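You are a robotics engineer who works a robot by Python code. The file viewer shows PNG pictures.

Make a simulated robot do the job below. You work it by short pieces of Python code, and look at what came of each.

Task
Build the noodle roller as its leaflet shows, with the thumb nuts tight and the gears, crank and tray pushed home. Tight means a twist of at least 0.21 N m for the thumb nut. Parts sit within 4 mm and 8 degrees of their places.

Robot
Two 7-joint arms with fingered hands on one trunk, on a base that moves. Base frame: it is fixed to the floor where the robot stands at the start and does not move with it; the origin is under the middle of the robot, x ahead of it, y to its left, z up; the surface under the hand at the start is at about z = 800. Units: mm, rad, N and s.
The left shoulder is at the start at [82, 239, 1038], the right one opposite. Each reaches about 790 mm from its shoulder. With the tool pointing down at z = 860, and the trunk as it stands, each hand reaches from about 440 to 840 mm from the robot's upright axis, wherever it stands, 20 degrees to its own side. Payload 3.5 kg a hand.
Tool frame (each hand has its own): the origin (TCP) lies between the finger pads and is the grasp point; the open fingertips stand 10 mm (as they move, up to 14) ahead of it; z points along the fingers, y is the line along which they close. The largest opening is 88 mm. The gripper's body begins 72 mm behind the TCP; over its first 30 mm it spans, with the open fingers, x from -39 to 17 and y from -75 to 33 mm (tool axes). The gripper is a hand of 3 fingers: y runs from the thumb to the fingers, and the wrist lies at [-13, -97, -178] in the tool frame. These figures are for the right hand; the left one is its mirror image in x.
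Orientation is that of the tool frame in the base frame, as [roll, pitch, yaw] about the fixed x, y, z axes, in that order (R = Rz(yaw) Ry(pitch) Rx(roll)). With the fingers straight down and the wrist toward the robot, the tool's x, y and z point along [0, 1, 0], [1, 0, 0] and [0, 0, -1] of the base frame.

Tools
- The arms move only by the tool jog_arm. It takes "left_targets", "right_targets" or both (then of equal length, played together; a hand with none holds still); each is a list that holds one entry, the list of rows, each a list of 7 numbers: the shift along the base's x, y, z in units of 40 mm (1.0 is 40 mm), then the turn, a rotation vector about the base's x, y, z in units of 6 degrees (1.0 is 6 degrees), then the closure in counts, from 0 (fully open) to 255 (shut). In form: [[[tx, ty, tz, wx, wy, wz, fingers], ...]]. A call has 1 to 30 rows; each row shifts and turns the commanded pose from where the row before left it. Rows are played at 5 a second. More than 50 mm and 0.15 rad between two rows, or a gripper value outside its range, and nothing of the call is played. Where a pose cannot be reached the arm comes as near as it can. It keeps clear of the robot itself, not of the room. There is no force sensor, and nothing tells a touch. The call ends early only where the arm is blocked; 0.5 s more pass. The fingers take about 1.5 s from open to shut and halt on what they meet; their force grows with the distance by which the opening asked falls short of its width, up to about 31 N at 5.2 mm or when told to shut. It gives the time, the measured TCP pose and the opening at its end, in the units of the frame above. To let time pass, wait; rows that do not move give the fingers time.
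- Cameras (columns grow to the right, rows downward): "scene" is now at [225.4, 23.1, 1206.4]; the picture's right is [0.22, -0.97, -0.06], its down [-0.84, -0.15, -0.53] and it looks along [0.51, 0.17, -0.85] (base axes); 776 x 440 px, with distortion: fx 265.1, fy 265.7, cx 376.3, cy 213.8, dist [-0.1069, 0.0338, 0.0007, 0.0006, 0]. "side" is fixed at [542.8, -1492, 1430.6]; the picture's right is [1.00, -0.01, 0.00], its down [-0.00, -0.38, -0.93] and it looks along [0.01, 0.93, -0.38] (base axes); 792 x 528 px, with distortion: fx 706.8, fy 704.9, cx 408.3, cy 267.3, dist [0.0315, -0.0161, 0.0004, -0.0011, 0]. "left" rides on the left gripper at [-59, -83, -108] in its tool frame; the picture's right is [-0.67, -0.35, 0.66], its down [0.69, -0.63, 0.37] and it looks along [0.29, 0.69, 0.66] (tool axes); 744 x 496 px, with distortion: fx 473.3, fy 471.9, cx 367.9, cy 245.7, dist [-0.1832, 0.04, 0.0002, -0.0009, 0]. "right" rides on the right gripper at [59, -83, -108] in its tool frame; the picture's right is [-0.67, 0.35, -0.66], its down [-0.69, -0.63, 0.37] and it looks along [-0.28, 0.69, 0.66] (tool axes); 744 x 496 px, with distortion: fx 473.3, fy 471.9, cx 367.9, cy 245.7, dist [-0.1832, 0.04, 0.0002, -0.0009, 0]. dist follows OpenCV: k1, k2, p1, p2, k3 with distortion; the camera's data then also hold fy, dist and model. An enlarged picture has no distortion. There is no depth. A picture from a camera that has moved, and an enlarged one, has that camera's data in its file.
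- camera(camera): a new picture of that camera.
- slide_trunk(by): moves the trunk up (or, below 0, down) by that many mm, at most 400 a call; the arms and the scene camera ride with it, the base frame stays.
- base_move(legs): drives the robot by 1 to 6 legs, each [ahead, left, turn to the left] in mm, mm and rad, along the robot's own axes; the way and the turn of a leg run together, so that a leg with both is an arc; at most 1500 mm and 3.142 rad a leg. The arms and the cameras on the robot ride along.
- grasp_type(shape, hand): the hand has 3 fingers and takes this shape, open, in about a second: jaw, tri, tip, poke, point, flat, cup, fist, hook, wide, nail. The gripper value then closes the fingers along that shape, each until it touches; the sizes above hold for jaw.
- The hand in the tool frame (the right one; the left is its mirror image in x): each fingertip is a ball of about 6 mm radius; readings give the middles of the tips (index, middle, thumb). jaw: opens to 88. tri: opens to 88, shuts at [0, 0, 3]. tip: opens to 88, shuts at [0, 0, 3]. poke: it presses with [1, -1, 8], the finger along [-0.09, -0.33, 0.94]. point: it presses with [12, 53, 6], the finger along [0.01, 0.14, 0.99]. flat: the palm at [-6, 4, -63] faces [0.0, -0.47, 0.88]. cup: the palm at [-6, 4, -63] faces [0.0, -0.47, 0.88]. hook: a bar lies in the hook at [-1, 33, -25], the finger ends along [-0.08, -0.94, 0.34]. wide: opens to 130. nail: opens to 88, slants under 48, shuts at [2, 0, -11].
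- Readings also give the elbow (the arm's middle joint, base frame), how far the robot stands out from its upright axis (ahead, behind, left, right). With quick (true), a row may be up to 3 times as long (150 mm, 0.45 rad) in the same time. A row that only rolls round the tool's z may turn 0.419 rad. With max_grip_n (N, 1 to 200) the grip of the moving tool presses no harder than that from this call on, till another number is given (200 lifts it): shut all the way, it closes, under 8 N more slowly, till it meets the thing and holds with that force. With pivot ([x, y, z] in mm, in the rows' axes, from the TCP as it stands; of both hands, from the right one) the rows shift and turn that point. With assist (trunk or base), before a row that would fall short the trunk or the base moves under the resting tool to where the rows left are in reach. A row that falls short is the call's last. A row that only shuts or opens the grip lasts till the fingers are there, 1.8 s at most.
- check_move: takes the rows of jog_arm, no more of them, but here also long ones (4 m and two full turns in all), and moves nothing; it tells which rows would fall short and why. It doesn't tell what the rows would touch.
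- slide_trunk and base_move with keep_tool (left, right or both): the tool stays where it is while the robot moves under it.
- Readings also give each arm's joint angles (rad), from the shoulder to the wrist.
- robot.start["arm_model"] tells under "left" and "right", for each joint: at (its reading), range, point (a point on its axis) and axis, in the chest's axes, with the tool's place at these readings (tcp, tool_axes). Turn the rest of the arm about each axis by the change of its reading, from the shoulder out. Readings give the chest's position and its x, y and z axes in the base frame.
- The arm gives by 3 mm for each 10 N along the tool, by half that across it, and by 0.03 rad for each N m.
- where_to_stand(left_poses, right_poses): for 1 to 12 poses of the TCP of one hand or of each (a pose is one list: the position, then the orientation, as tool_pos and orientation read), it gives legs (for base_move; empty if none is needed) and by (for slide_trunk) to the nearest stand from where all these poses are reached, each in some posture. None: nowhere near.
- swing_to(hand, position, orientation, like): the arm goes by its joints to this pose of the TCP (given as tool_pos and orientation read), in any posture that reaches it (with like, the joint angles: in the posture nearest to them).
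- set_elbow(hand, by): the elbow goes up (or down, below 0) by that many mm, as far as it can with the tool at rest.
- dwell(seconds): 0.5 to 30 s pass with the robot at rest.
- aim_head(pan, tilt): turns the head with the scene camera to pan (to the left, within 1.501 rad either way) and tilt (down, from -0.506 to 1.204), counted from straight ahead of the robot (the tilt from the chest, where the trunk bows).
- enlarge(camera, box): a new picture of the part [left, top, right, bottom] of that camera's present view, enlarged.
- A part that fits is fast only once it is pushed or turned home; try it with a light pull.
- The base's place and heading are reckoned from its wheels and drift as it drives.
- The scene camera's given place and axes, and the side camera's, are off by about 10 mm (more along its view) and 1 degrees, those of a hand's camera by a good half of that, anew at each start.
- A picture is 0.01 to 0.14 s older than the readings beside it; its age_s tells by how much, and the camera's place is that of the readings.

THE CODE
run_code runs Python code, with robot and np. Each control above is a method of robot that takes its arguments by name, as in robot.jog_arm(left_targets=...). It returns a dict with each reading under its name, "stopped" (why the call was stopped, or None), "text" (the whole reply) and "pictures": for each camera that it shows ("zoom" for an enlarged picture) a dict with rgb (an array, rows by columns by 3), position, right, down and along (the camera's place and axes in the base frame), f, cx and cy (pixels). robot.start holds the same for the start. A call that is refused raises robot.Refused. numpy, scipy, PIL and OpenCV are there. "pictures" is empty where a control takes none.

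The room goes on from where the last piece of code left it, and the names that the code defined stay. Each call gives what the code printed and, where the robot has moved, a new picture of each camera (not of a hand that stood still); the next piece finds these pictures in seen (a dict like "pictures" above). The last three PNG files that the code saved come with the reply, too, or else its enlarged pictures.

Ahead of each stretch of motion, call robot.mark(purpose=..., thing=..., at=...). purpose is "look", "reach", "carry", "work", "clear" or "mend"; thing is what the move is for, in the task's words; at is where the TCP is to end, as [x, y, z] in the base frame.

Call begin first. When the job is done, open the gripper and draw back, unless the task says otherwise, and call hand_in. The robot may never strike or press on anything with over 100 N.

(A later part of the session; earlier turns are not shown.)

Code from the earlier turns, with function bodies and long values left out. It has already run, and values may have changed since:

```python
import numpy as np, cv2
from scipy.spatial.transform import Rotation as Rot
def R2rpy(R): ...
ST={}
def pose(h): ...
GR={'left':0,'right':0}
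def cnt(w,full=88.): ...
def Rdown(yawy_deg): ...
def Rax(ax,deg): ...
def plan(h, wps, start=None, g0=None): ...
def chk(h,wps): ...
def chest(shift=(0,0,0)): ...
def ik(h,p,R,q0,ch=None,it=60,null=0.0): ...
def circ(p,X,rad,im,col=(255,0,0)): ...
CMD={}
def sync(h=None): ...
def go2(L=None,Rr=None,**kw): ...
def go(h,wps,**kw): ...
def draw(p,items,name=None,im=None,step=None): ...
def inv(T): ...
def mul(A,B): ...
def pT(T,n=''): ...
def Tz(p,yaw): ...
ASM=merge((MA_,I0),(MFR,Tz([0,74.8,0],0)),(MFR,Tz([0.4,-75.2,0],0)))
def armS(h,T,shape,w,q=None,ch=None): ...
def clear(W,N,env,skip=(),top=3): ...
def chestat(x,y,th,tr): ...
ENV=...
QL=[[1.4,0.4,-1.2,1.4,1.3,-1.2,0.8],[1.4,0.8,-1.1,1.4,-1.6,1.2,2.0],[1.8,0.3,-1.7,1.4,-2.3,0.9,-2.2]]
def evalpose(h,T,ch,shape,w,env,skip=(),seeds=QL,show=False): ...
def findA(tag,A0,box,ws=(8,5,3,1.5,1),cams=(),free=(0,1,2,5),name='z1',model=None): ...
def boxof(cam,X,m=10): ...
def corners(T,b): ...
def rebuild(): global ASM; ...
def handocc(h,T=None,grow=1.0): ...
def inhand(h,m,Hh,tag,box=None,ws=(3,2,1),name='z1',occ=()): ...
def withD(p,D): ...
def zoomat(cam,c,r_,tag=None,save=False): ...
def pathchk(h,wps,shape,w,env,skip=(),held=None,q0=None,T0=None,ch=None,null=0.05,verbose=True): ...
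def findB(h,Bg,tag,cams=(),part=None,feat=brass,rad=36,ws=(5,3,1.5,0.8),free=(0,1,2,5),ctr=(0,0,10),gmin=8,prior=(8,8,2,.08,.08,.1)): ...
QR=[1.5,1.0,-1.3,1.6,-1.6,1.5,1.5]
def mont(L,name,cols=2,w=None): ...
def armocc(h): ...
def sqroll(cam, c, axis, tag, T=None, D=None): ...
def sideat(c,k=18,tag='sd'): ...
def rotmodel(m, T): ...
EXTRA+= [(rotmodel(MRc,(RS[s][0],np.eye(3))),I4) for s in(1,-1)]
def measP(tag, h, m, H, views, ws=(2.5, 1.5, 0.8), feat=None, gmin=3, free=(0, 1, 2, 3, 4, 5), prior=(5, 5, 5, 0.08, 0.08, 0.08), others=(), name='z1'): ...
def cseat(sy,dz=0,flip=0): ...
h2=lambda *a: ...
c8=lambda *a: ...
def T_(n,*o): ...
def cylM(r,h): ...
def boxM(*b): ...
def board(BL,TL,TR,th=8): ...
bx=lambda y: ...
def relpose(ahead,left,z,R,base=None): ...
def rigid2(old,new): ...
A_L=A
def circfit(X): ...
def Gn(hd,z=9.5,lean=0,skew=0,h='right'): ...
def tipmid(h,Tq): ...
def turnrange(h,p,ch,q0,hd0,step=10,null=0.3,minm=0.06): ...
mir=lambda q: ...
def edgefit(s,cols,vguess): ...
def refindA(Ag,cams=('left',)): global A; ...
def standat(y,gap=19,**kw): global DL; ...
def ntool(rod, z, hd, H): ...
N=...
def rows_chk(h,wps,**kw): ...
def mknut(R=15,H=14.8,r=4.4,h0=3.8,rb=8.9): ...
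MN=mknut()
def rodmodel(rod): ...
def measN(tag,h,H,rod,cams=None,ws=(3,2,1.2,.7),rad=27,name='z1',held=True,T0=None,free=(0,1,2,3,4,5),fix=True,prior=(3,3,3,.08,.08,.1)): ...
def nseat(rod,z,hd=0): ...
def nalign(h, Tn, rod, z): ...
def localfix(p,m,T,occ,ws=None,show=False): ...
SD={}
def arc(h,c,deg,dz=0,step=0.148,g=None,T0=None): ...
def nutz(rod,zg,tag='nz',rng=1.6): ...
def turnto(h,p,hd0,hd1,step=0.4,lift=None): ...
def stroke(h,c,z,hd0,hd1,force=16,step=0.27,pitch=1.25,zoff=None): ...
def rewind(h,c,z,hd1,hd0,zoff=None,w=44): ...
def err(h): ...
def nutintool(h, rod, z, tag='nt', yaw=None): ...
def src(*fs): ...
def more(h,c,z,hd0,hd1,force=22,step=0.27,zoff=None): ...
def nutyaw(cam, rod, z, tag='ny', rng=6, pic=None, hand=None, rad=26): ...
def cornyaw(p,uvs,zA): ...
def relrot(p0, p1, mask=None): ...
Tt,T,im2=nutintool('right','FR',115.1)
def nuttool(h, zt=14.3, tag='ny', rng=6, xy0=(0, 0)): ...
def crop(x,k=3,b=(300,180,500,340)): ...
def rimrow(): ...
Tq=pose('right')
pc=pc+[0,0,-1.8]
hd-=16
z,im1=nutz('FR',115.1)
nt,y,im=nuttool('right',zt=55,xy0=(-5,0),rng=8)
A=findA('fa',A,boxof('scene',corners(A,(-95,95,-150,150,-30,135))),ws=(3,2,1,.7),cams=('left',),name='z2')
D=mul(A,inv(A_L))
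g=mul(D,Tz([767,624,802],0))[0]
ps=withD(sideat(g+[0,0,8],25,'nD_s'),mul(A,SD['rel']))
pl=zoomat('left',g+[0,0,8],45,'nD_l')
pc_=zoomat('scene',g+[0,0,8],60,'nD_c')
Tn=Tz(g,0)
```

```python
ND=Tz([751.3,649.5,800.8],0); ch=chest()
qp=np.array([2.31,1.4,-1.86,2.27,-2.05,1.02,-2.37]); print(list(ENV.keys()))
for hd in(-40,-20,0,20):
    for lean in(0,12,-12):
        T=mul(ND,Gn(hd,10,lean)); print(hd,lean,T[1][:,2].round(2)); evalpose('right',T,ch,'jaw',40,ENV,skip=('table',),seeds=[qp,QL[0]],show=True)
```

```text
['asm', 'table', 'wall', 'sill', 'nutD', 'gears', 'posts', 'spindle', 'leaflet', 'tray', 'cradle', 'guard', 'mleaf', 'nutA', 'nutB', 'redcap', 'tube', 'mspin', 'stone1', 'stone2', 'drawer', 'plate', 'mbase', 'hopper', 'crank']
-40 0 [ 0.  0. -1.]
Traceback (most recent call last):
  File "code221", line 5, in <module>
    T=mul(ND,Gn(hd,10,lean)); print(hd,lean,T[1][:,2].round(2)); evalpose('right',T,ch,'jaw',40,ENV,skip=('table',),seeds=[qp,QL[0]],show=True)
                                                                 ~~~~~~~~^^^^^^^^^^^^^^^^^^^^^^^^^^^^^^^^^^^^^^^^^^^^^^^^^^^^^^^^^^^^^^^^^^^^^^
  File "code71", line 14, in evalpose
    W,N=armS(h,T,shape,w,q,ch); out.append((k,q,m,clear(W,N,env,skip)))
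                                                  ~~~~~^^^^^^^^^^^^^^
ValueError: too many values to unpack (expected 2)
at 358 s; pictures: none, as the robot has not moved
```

```python
import traceback,dis
try:
    q,e,m,el=ik('right',T[0],T[1],qp,ch,it=36,null=.25); W,N=armS('right',T,'jaw',40,q,ch); print(W.shape); print(clear(W,N,ENV,('table',)))
except Exception: print(traceback.format_exc())
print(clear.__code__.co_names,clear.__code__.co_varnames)
print({k:(len(v),type(v[0]).__name__,len(v[1])) for k,v in ENV.items()})
```

```text
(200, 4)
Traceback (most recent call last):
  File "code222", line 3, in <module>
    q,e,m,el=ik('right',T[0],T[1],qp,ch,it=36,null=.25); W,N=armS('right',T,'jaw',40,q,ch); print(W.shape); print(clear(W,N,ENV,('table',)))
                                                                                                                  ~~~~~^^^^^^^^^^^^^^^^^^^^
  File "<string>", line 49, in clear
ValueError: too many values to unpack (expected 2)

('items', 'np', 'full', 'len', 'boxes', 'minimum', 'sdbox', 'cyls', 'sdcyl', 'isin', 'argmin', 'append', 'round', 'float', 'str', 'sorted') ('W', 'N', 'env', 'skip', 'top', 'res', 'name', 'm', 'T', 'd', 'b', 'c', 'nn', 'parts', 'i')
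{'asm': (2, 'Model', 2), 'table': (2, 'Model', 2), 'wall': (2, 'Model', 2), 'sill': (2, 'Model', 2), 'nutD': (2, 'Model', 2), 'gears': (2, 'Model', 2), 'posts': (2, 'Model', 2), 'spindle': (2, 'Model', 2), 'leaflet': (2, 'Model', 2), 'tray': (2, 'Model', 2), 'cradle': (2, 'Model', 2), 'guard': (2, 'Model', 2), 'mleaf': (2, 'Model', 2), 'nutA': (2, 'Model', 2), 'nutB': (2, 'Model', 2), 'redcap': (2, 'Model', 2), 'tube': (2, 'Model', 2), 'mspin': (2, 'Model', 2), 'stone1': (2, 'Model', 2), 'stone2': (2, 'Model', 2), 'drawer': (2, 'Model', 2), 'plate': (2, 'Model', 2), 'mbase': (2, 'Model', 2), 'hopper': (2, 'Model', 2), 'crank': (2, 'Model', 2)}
at 358 s; pictures: none, as the robot has not moved
```

```python
print(set(N))
def envx(*names): return {k:v for k,v in ENV.items() if k not in names}
E=envx('table','nutD')
for hd in(-40,-20,0,20):
    for lean in(0,12,-12):
        T=mul(ND,Gn(hd,10,lean)); print(hd,lean,T[1][:,2].round(2)); evalpose('right',T,ch,'jaw',40,E,seeds=[qp,QL[0]],show=True)
```

```text
{np.str_('index'), np.str_('thumb'), np.str_('palm'), np.str_('wrist'), np.str_('cam'), np.str_('cable'), np.str_('itip'), np.str_('ttip'), np.str_('middle'), np.str_('mtip'), np.str_('upper'), np.str_('forearm'), np.str_('ring'), np.str_('camarm')}
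-40 0 [ 0.  0. -1.]
     0 [ 1.79  0.53 -1.88  0.51 -2.03  1.25 -2.15] m 0.48 [(20.7, 'asm', 'forearm'), (46.2, 'posts', 'upper'), (46.6, 'wall', 'index')]
     1 [ 1.59  0.5  -1.02  0.51  1.13 -1.49  1.66] m 0.48 [(14.4, 'asm', 'forearm'), (17.6, 'posts', 'upper'), (43.6, 'spindle', 'upper')]
-40 12 [-0.13 -0.16 -0.98]
     0 None m -24.28 None
     1 None m -23.72 None
-40 -12 [ 0.13  0.16 -0.98]
     0 [ 1.8   0.74 -1.86  0.88 -2.1   1.06 -1.77] m 0.70 [(37.7, 'asm', 'forearm'), (51.0, 'gears', 'palm'), (51.3, 'wall', 'index')]
     1 [ 1.44  0.67 -0.9   0.87  1.06 -1.45  1.83] m 0.84 [(-5.5, 'posts', 'upper'), (31.5, 'asm', 'forearm'), (32.9, 'spindle', 'upper')]
-20 0 [ 0.  0. -1.]
     0 [ 1.8   0.7  -1.85  0.78 -1.98  1.01 -2.28] m 0.71 [(37.8, 'wall', 'middle'), (44.7, 'asm', 'forearm'), (54.7, 'posts', 'upper')]
     1 [ 1.51  0.66 -1.01  0.77  1.17 -1.34  1.35] m 0.74 [(8.4, 'posts', 'upper'), (37.8, 'wall', 'middle'), (39.6, 'asm', 'forearm')]
-20 12 [-0.07 -0.2  -0.98]
     0 [ 1.79  0.51 -1.9   0.5  -2.    1.18 -2.52] m 0.47 [(17.0, 'asm', 'forearm'), (34.9, 'wall', 'middle'), (46.5, 'posts', 'upper')]
     1 [ 1.61  0.5  -1.09  0.5   1.15 -1.41  1.25] m 0.46 [(11.1, 'asm', 'forearm'), (20.0, 'posts', 'upper'), (34.9, 'wall', 'middle')]
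-20 -12 [ 0.07  0.2  -0.98]
     0 [ 1.76  0.83 -1.78  0.93 -1.95  0.82 -2.12] m 0.78 [(40.5, 'wall', 'middle'), (55.1, 'gears', 'palm'), (55.5, 'posts', 'upper')]
     1 [ 1.41  0.76 -0.92  0.92  1.19 -1.21  1.37] m 0.89 [(-5.7, 'posts', 'upper'), (40.5, 'wall', 'middle'), (44.7, 'spindle', 'upper')]
0 0 [ 0.  0. -1.]
     0 [ 1.76  0.79 -1.78  0.83 -1.79  0.81 -2.67] m 0.33 [(30.5, 'wall', 'middle'), (49.4, 'asm', 'cam'), (53.8, 'posts', 'upper')]
     1 [ 1.46  0.73 -0.96  0.82  1.29 -1.16  0.88] m 0.79 [(3.3, 'posts', 'upper'), (30.5, 'wall', 'middle'), (46.3, 'spindle', 'upper')]
0 12 [ 0.   -0.21 -0.98]
     0 [ 1.82  0.69 -1.9   0.79 -1.93  0.92 -2.63] m 0.37 [(29.8, 'wall', 'middle'), (41.0, 'asm', 'forearm'), (56.7, 'posts', 'upper')]
     1 [ 1.52  0.67 -1.05  0.79  1.18 -1.27  0.94] m 0.75 [(10.2, 'posts', 'upper'), (29.8, 'wall', 'middle'), (36.3, 'asm', 'forearm')]
0 -12 [ 0.    0.21 -0.98]
     0 [ 1.66  0.86 -1.61  0.83 -1.63  0.74 -2.79] m 0.21 [(31.1, 'wall', 'middle'), (43.3, 'posts', 'upper'), (49.6, 'gears', 'ring')]
     1 [ 1.4   0.77 -0.86  0.82  1.43 -1.06  0.77] m 0.78 [(-5.9, 'posts', 'upper'), (31.1, 'wall', 'middle'), (45.5, 'spindle', 'upper')]
20 0 [ 0.  0. -1.]
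     0 None m -77.91 None
     1 [ 1.44  0.72 -0.85  0.71  1.51 -1.09  0.28] m 0.68 [(0.8, 'posts', 'upper'), (28.5, 'wall', 'middle'), (44.3, 'spindle', 'upper')]
20 12 [ 0.07 -0.2  -0.98]
     0 None m -11.72 None
     1 [ 1.46  0.74 -0.98  0.85  1.31 -1.1   0.47] m 0.82 [(3.4, 'posts', 'upper'), (25.1, 'asm', 'cable'), (30.1, 'wall', 'middle')]
20 -12 [-0.07  0.2  -0.98]
     0 None m -172.83 None
     1 [ 1.46  0.64 -0.65  0.46  1.68 -1.15  0.06] m 0.42 [(4.5, 'posts', 'upper'), (27.0, 'wall', 'middle'), (39.3, 'spindle', 'upper')]
at 358 s; pictures: none, as the robot has not moved
```

```python
sync('right'); GD=Gn(-20,10,0); Tg=mul(ND,GD)
wps=[dict(p=np.array([490,710,1025.]),R=Rdown(245),v=200,w=.14,g=cnt(42)),dict(p=np.array([620,670,1015.]),R=Rdown(315),v=200,w=.14),dict(p=Tg[0]+[-8,0,95],R=Rdown(340),v=200),dict(p=Tg[0]+[0,0,32],R=Tg[1],v=120)]
pathchk('right',wps,'jaw',42,E); print(len(plan('right',wps))); chk('right',wps)
```

```text
wp 0 [ 490.  710. 1025.] (35.9, 'asm', 'mtip')  m 0.26 e 0 [ 2.52  0.76 -2.14  1.42 -1.82  2.44 -1.18] [ 330.  597. 1267.]
  wp 1 [ 620.  670. 1015.] (46.6, 'asm', 'ttip')  m 0.41 e 0 [ 2.38  0.97 -2.01  1.46 -2.11  1.73 -1.92] [ 339.  532. 1237.]
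  wp 2 [744. 650. 908.] (42.6, 'sill', 'palm')  m 0.57 e 0 [ 1.96  0.81 -1.82  0.91 -2.    1.18 -2.38] [ 390.  553. 1128.]
  wp 3 [752. 650. 846.] (37.4, 'wall', 'middle')  m 0.64 e 0 [ 1.84  0.74 -1.82  0.81 -2.    1.08 -2.32] [ 397.  565. 1089.]
24
right 11 rows: every row is in reach
right fingertips at the last pose, as now bent (base frame): [[779.0, 646.0, 842.0], [775.0, 633.0, 843.0], [727.0, 660.0, 843.0]]
at 358 s; pictures: scene, side
```

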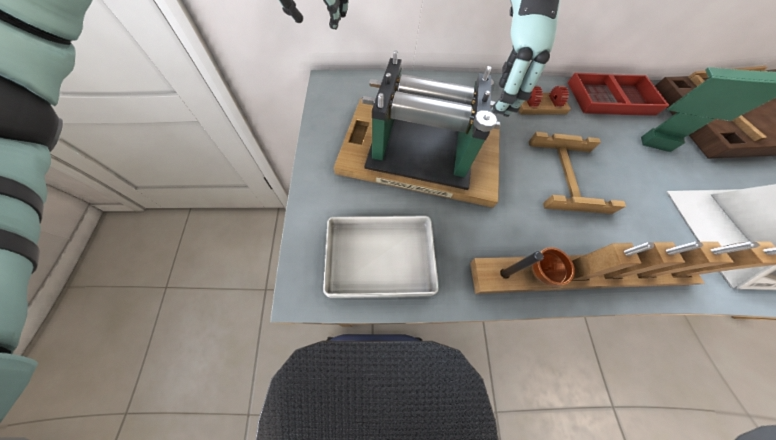

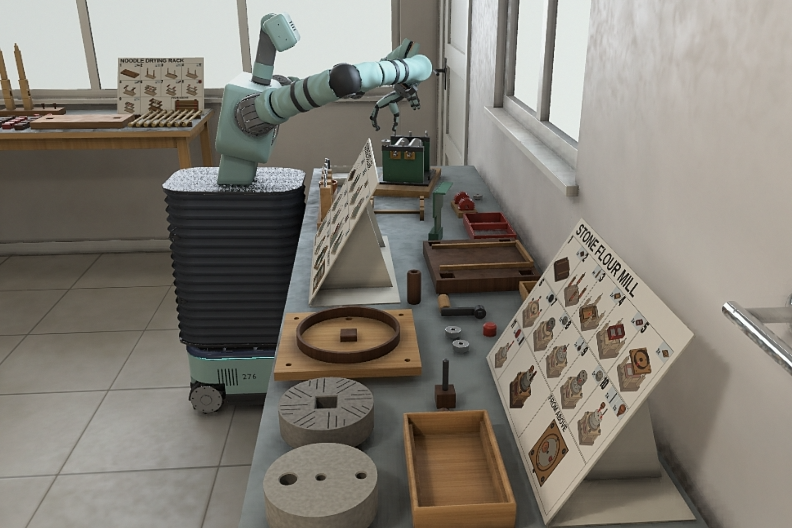

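```python
robot.mark(purpose='reach',thing='thumb nut',at=[float(x) for x in Tg[0]])
r=go('right',wps,quiet=True); err('right')
nt,y,im=nuttool('right',zt=44,rng=6); Tq=pose('right'); print(Tq[0]+Tq[1]@nt)
ps=withD(sideat(ND[0]+[0,0,25],25,'nD_s'),mul(A,SD['rel'])); tp=np.array(ST['right_fingertips'])@Tq[1].T+Tq[0]
mont([im,circ(ps,tp,6,draw(ps,[(MN,Tz(Tq[0]+Tq[1]@nt,0))]))],'z1')
```

```text
Traceback (most recent call last):
  File "code225", line 2, in <module>
    r=go('right',wps,quiet=True); err('right')
Refused: row 24 steps farther than a row can; nothing moved
at 358 s; pictures: scene, side
```

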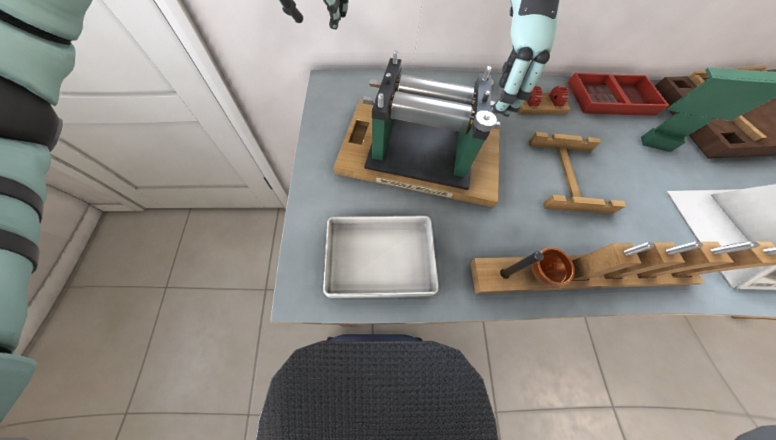

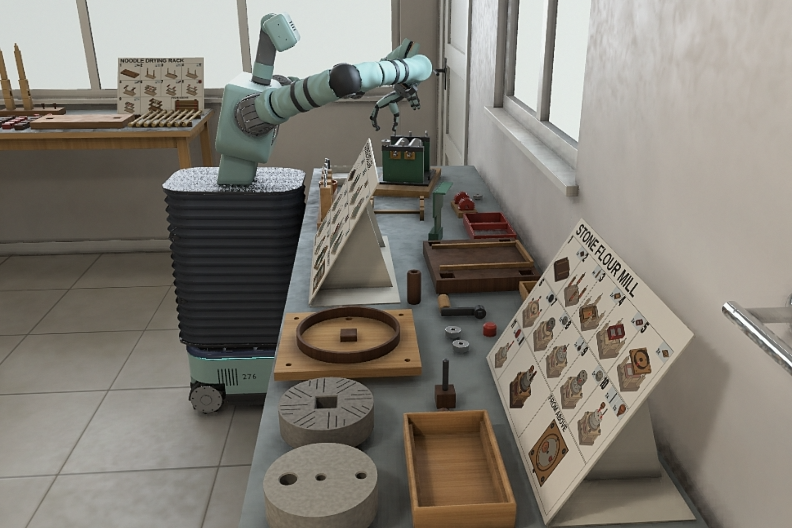

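```python
for w_,v_ in zip(wps,(42,42,42,25)): w_['v']=v_
print(len(plan('right',wps)),CMD['right'][0].round(1),pose('right')[0].round(1))
r=go('right',wps,quiet=True); err('right')
nt,y,im=nuttool('right',zt=44,rng=6); Tq=pose('right'); print(Tq[0]+Tq[1]@nt)
ps=withD(sideat(ND[0]+[0,0,25],25,'nD_s'),mul(A,SD['rel'])); tp=np.array(ST['right_fingertips'])@Tq[1].T+Tq[0]
mont([im,circ(ps,tp,6,draw(ps,[(MN,Tz(Tq[0]+Tq[1]@nt,0))]))],'z1')
```

```text
26 [ 463.   730.  1004.8] [ 463.   730.  1004.8]
   t 364.6 meas-cmd [ 0.8 -0.  -0.1] [-0.28  0.07 -0.21] tips [[5.1, 27.0, 3.8], [-8.7, 26.9, 2.5], [0.9, -28.5, 3.7]] q [ 1.87  0.75 -1.87  0.84 -1.96  1.06 -2.3 ]
   nut in tool [ 3.1 -1.1 42.2] yaw 13.6 hand hd(A) -13.2 score 8.19
[752.392 653.486 803.15 ]
at 365 s; pictures: scene, right, side, z1.png
```

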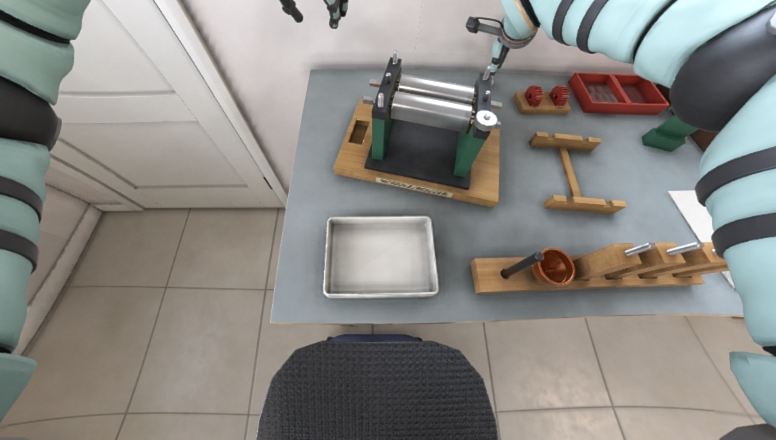

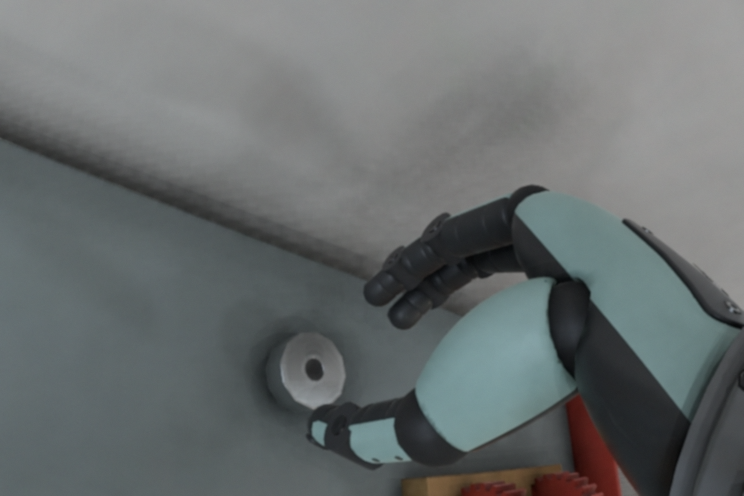

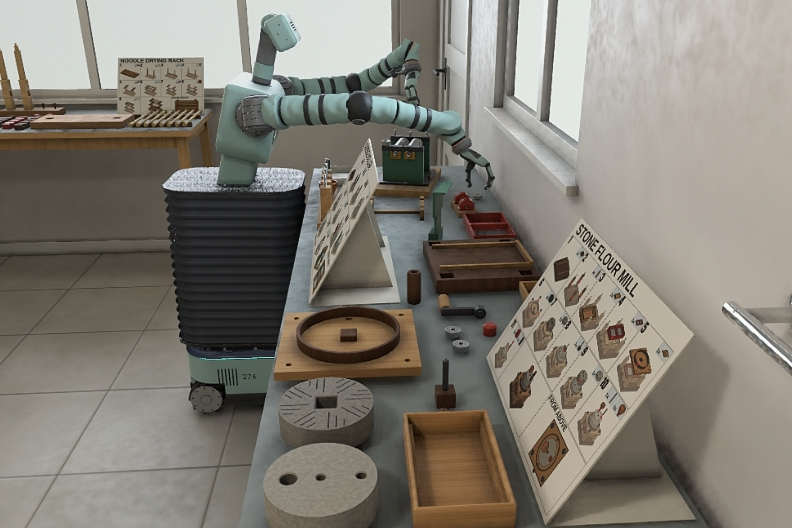

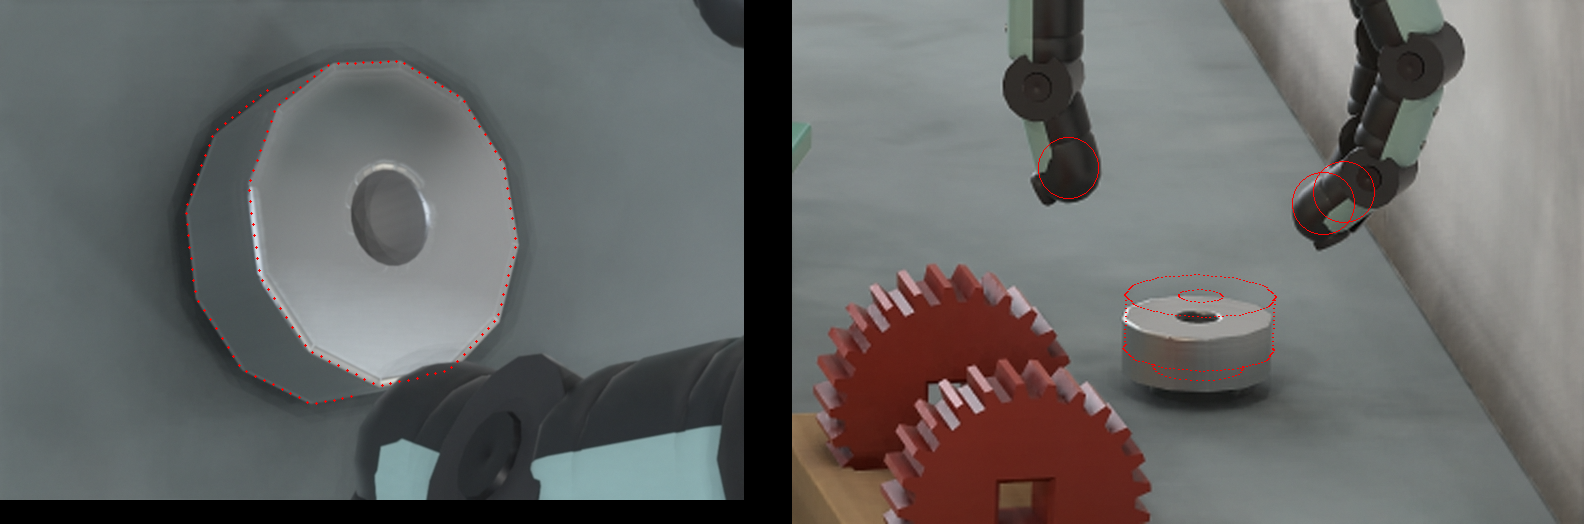

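```python
Tq=pose('right'); pg=CMD['right'][0]+Tq[1]@np.array([2.8,0.5,32.0])
r=go('right',[dict(p=pg+[0,0,10],v=22),dict(p=pg,v=10)],quiet=True)
nt,y,im=nuttool('right',zt=13,rng=4)
ps=withD(sideat(ND[0]+[0,0,15],25,'nD_s'),mul(A,SD['rel'])); mont([im,ps],'z1')
```

```text
nut in tool [ 0.5 -1.7 11.2] yaw 13.2 hand hd(A) -13.3 score 8.03
at 366 s; pictures: scene, right, side, z1.png
```

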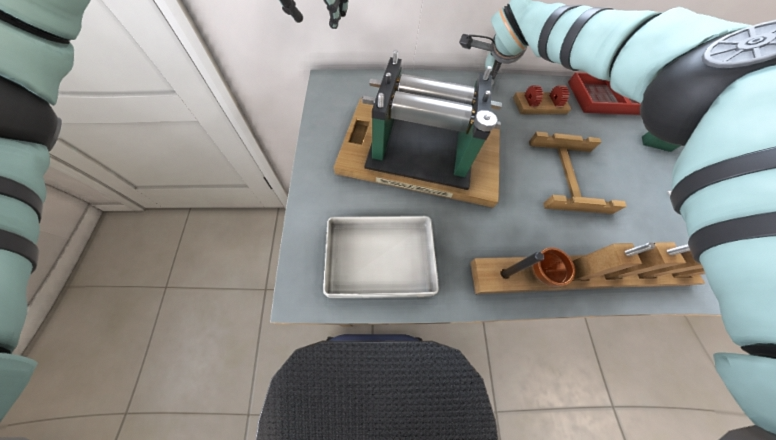

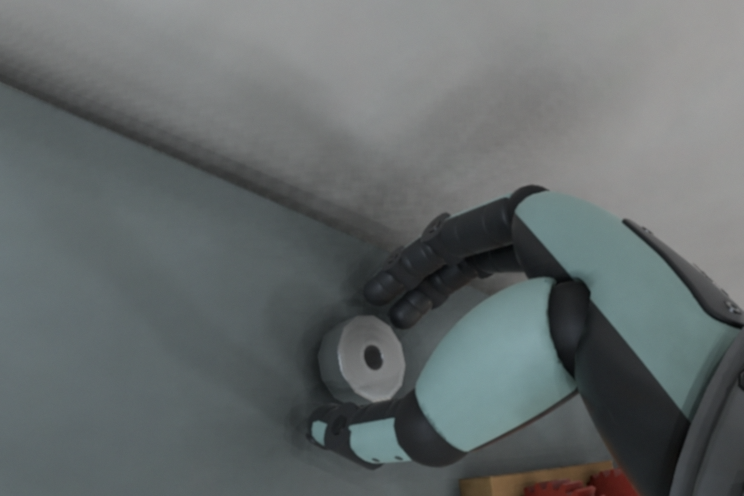

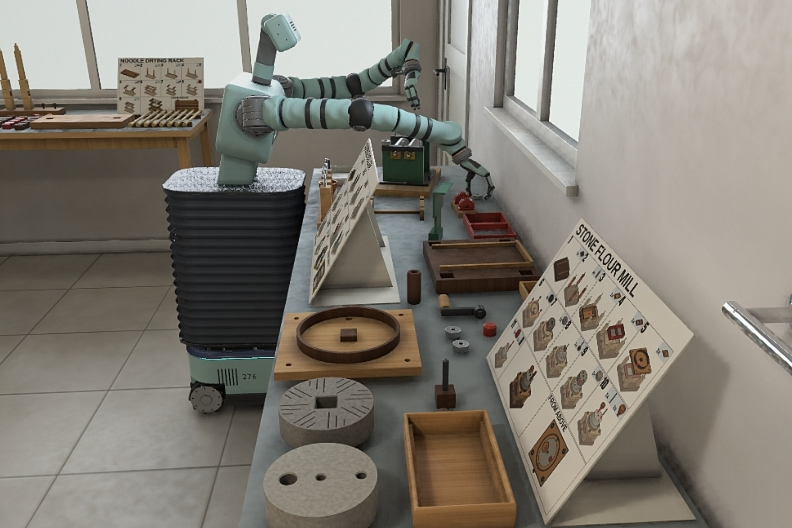

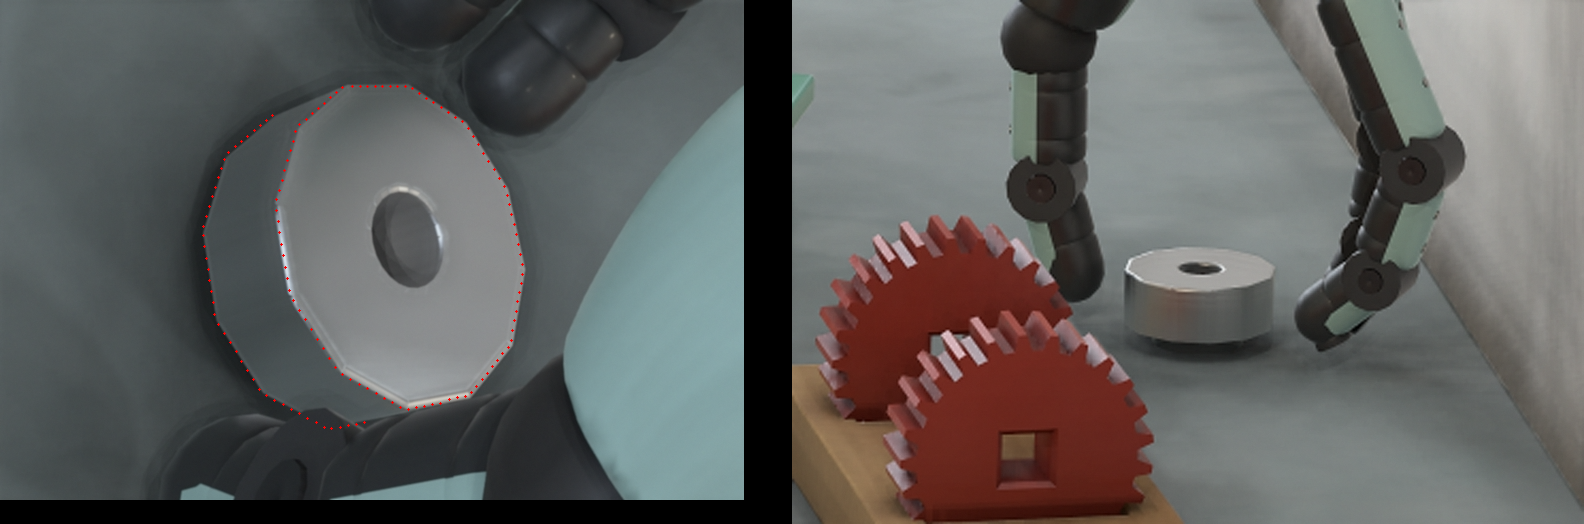

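```python
r=go('right',[dict(p=pg+[-0.5,-0.3,-0.8],v=10),dict(g=255,gnow=True)],max_grip_n=16,quiet=True); print(ST['right_opening'] if 'right_opening' in ST else [k for k in ST if 'open' in k and len(k)<40])
robot.mark(purpose='carry',thing='thumb nut',at=[float(x) for x in nseat('FL',132)[0]])
r=go('right',[dict(d=[0,0,12],v=12),dict(d=[-8,0,45],v=25)],quiet=True); err('right')
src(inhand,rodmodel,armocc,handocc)
nt,y,im=nuttool('right',zt=12,rng=3); mont([im],'z1')
pF=nseat('FL',117)[0]+[0,0,12.5]
w2=[dict(p=np.array([700,660,1000.])),dict(p=np.array([600,760,1020.]),R=Rdown(360)),dict(p=pF+[0,0,40],R=Rdown(395)),dict(p=pF)]+turnto('right',pF,395,80,0.5)
chk('right',w2)
```

```text
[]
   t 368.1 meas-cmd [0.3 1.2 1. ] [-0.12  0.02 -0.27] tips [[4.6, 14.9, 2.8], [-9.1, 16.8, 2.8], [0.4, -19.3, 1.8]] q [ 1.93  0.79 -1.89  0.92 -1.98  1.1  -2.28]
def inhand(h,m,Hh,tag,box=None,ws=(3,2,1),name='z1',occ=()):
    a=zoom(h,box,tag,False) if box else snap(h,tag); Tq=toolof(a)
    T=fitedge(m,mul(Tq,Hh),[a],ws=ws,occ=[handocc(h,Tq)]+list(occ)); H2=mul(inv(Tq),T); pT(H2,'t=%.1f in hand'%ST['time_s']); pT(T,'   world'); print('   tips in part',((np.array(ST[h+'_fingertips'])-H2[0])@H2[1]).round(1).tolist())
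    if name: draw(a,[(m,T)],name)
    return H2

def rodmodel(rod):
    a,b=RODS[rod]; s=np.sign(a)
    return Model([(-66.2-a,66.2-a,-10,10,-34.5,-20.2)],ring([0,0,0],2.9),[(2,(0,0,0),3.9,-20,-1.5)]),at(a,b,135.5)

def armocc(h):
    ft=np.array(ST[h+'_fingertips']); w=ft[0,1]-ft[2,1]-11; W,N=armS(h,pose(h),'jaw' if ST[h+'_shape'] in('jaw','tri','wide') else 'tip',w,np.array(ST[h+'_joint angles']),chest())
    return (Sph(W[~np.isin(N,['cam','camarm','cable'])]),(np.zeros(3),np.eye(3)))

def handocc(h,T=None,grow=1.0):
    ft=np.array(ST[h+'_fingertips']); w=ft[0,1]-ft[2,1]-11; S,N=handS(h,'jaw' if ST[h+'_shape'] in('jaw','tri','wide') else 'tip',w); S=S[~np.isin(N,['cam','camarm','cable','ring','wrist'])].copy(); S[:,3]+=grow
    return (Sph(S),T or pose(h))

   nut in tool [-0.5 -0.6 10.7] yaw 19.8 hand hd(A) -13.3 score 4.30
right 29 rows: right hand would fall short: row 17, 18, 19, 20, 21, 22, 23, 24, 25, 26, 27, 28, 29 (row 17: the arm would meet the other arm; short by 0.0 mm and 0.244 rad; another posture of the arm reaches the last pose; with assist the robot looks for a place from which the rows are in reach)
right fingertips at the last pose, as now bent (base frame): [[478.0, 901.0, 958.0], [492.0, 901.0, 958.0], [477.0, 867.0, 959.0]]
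at 368 s; pictures: scene, right, side, z1.png
```

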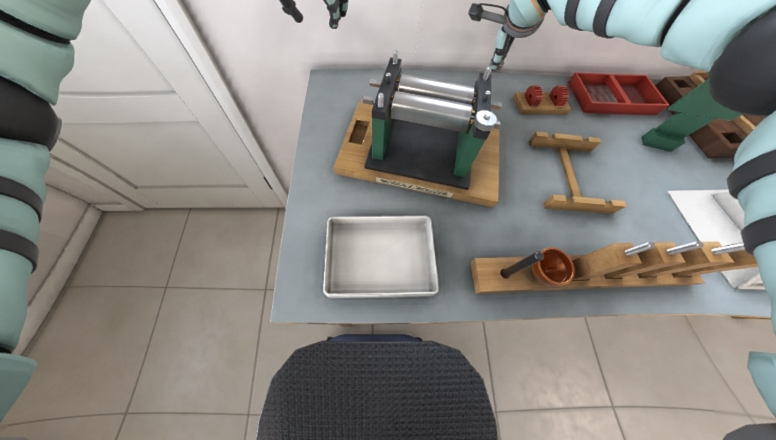

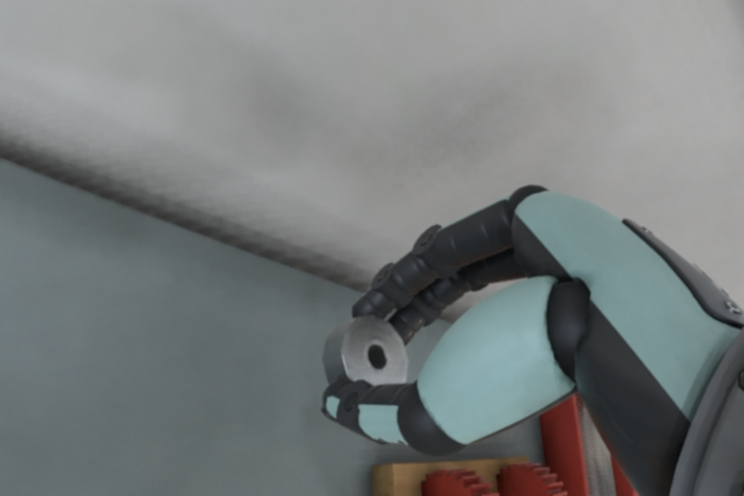

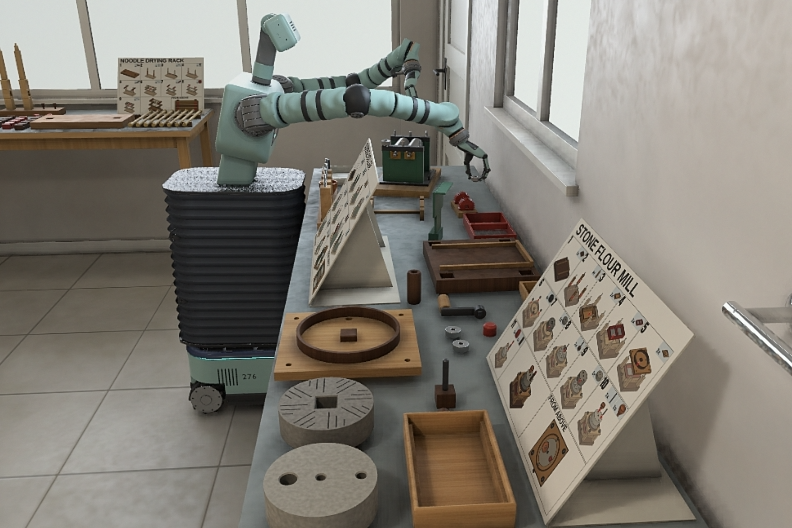

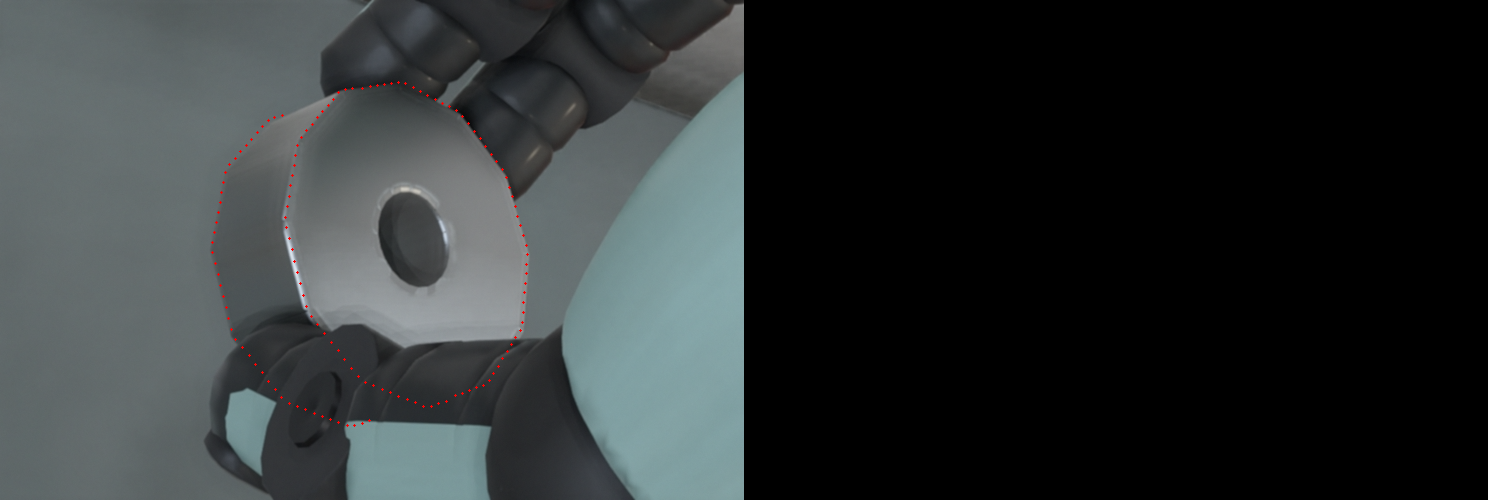

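```python
def chk2(L,Rr):
    # long rows: one row per waypoint
    def rows(h,wps):
        p,R=CMD[h]; out=[]
        for w in wps:
            p1=p+np.array(w['d'],float) if 'd' in w else np.array(w.get('p',p),float); R1=w.get('R',R); out.append([*((p1-p)/40),*(np.degrees(Rot.from_matrix(R1@R.T).as_rotvec())/6),float(GR[h])]); p,R=p1,R1
        return out
    a,b=rows('left',L),rows('right',Rr); n=max(len(a),len(b)); a+=[[0]*6+[float(GR['left'])]]*(n-len(a)); b+=[[0]*6+[float(GR['right'])]]*(n-len(b))
    r=robot.check_move(left_targets=[[[float(x) for x in q] for q in a]],right_targets=[[[float(x) for x in q] for q in b]]); print(r['text'][:700]); return r
sync('left'); L=[dict(d=[-10,130,-10])]
chk2(L,w2)
pathchk('left',L,'jaw',40,ENV)
pathchk('right',w2,'jaw',30,envx('nutD','table'));
```

```text
every row is in reach
left fingertips at the last pose, as now bent (base frame): [[532.0, 1088.0, 1017.0], [546.0, 1087.0, 1021.0], [543.0, 1140.0, 1017.0]]
right fingertips at the last pose, as now bent (base frame): [[478.0, 903.0, 959.0], [492.0, 902.0, 959.0], [477.0, 868.0, 960.0]]
  wp 0 [ 539. 1116. 1021.] (105.1, 'asm', 'itip')  m 0.32 e 0 [ 1.44  1.06 -0.52  1.31  2.54 -1.93 -0.65] [ 262. 1289. 1053.]
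  wp 0 [ 700.  660. 1000.] (46.8, 'sill', 'palm')  m 0.64 e 0 [ 2.19  0.95 -1.89  1.16 -1.99  1.35 -2.36] [ 361.  529. 1195.]
  wp 1 [ 600.  760. 1020.] (51.3, 'asm', 'ttip')  m 0.65 e 0 [ 2.31  1.03 -1.8   1.63 -2.03  1.35 -2.3 ] [ 339.  513. 1225.]
  wp 2 [ 480.  887. 1001.] (31.3, 'asm', 'itip')  m 0.61 e 0 [ 2.28  0.93 -1.63  1.9  -1.97  1.16 -2.39] [ 351.  543. 1223.]
  wp 3 [480. 887. 961.] (4.9, 'asm', 'mtip')  m 0.57 e 0 [ 2.22  0.91 -1.67  1.94 -2.08  1.11 -2.28] [ 361.  545. 1206.]
  wp 4 [480. 887. 961.] (4.9, 'asm', 'mtip')  m 0.57 e 0 [ 2.33  0.77 -1.74  1.9  -2.19  1.43 -1.85] [ 356.  592. 1229.]
  wp 5 [480. 887. 961.] (4.9, 'asm', 'mtip')  m 0.57 e 0 [ 2.4   0.6  -1.8   1.75 -2.12  1.73 -1.59] [ 349.  645. 1239.]
  wp 6 [480. 887. 961.] (5.4, 'asm', 'itip')  m 0.54 e 0 [ 2.43  0.44 -1.86  1.51 -2.    1.98 -1.42] [ 342.  691. 1234.]
  wp 7 [480. 887. 961.] (5.6, 'asm', 'itip')  m 0.54 e 0 [ 2.42  0.31 -1.95  1.22 -1.87  2.23 -1.31] [ 337.  728. 1219.]
  wp 8 [480. 887. 961.] (7.7, 'asm', 'mtip')  m 0.38 e 0 [ 2.38  0.21 -2.07  0.94 -1.75  2.49 -1.21] [ 337.  752. 1195.]
  wp 9 [480. 887. 961.] (6.6, 'asm', 'mtip')  m 0.15 e 0 [ 2.31  0.17 -2.14  0.72 -1.66  2.71 -1.03] [ 345.  756. 1172.]
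  wp 10 [480. 887. 961.] (6.2, 'asm', 'ttip')  m 0.14 e 0 [ 2.21  0.29 -1.94  0.72 -1.5   2.58 -0.4 ] [ 366.  723. 1158.]
  wp 11 [480. 887. 961.] (6.2, 'asm', 'ttip')  m 0.34 e 0 [ 2.1   0.49 -1.67  0.93 -1.27  2.15  0.45] [ 386.  661. 1151.]
  wp 12 [480. 887. 961.] (6.2, 'asm', 'ttip')  m 0.79 e 0 [ 2.02  0.69 -1.52  1.21 -1.14  1.68  1.2 ] [ 392.  598. 1144.]
  wp 13 [480. 887. 961.] (6.5, 'asm', 'itip')  m 0.96 e 0 [ 1.99  0.85 -1.48  1.5  -1.15  1.24  1.92] [ 384.  548. 1149.]
  wp 14 [480. 887. 961.] (7.6, 'asm', 'itip')  m 0.27 e 0 [ 2.1   0.95 -1.61  1.74 -1.34  0.88  2.74] [ 367.  526. 1179.]
at 368 s; pictures: scene, side
```

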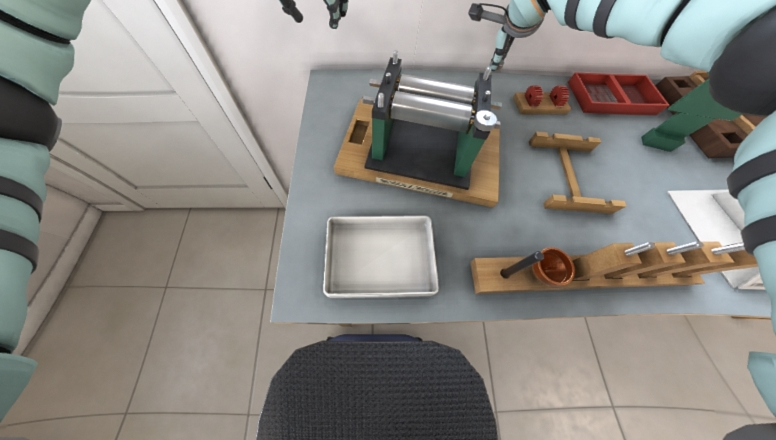

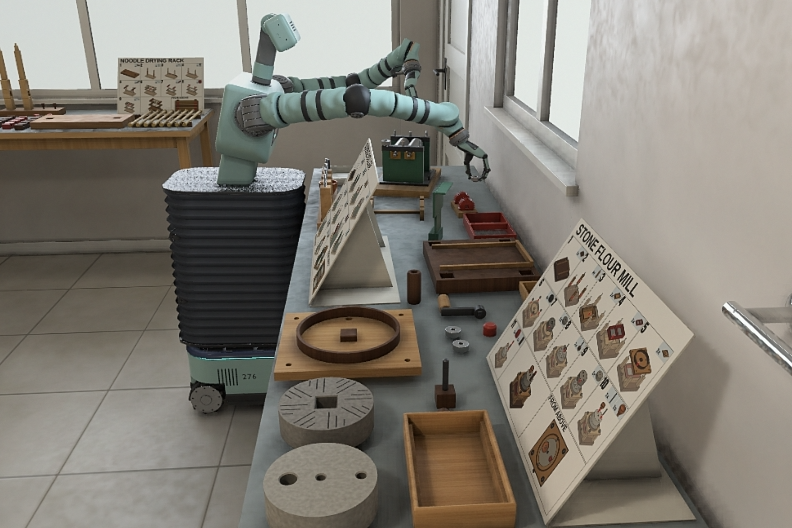

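```python
Tq=pose('right'); H0=mul(inv(Tq),(Tq[0]+Tq[1]@nt,A[1]@Rax([0,0,1],y)))
HN=inhand('right',MN,H0,'ih',box=[290,290,470,410],ws=(1.5,1,.6),name='z2')
Th=ntool('FL',142,395,HN); pT(Th,'hover')
Rr=[dict(p=np.array([700,660,1000.]),v=42),dict(p=np.array([600,760,1025.]),R=Rdown(362),v=42),dict(p=Th[0]+[8,-10,22],R=Th[1],v=40),dict(p=Th[0],v=14)]
r=go2(L=[dict(d=[-10,130,-10],v=25)],Rr=Rr,quiet=True); err('right')
Tn,HN=measN('m1','right',HN,'FL')
```

```text
edges: ['ih n162 in0.83']
t=368.1 in hand [-2.2  1.2 13.7] rpy deg [179.2  -0.3  57.7]
   world [743.8 651.1 857.2] rpy deg [-1.2  0.2 12. ]
   tips in part [[15.1, -1.7, 10.9], [9.4, -14.3, 10.7], [-16.0, 13.0, 12.0]]
hover [478.  887.8 987.6] rpy deg [-179.8   -0.8  125. ]
   t 372.2 meas-cmd [-0.1 -0.6  1.5] [-0.05  0.01  0.08] tips [[4.6, 14.9, 2.8], [-9.0, 15.3, 2.6], [0.3, -18.6, 3.0]] q [ 2.29  0.94 -1.67  1.93 -1.96  1.11 -2.34]
  shape: [0.] ['m1_right n160 in0.68', 'm1_scene n107 in0.10', 'm1_left n194 in0.60', 'm1_side n134 in0.60']
   nut base rel. rod [ -0.74  -1.97 143.21] axis [0.2 0. ] yaw 73.9
at 372 s; pictures: scene, right, left, side, z2.png, z1.png
```

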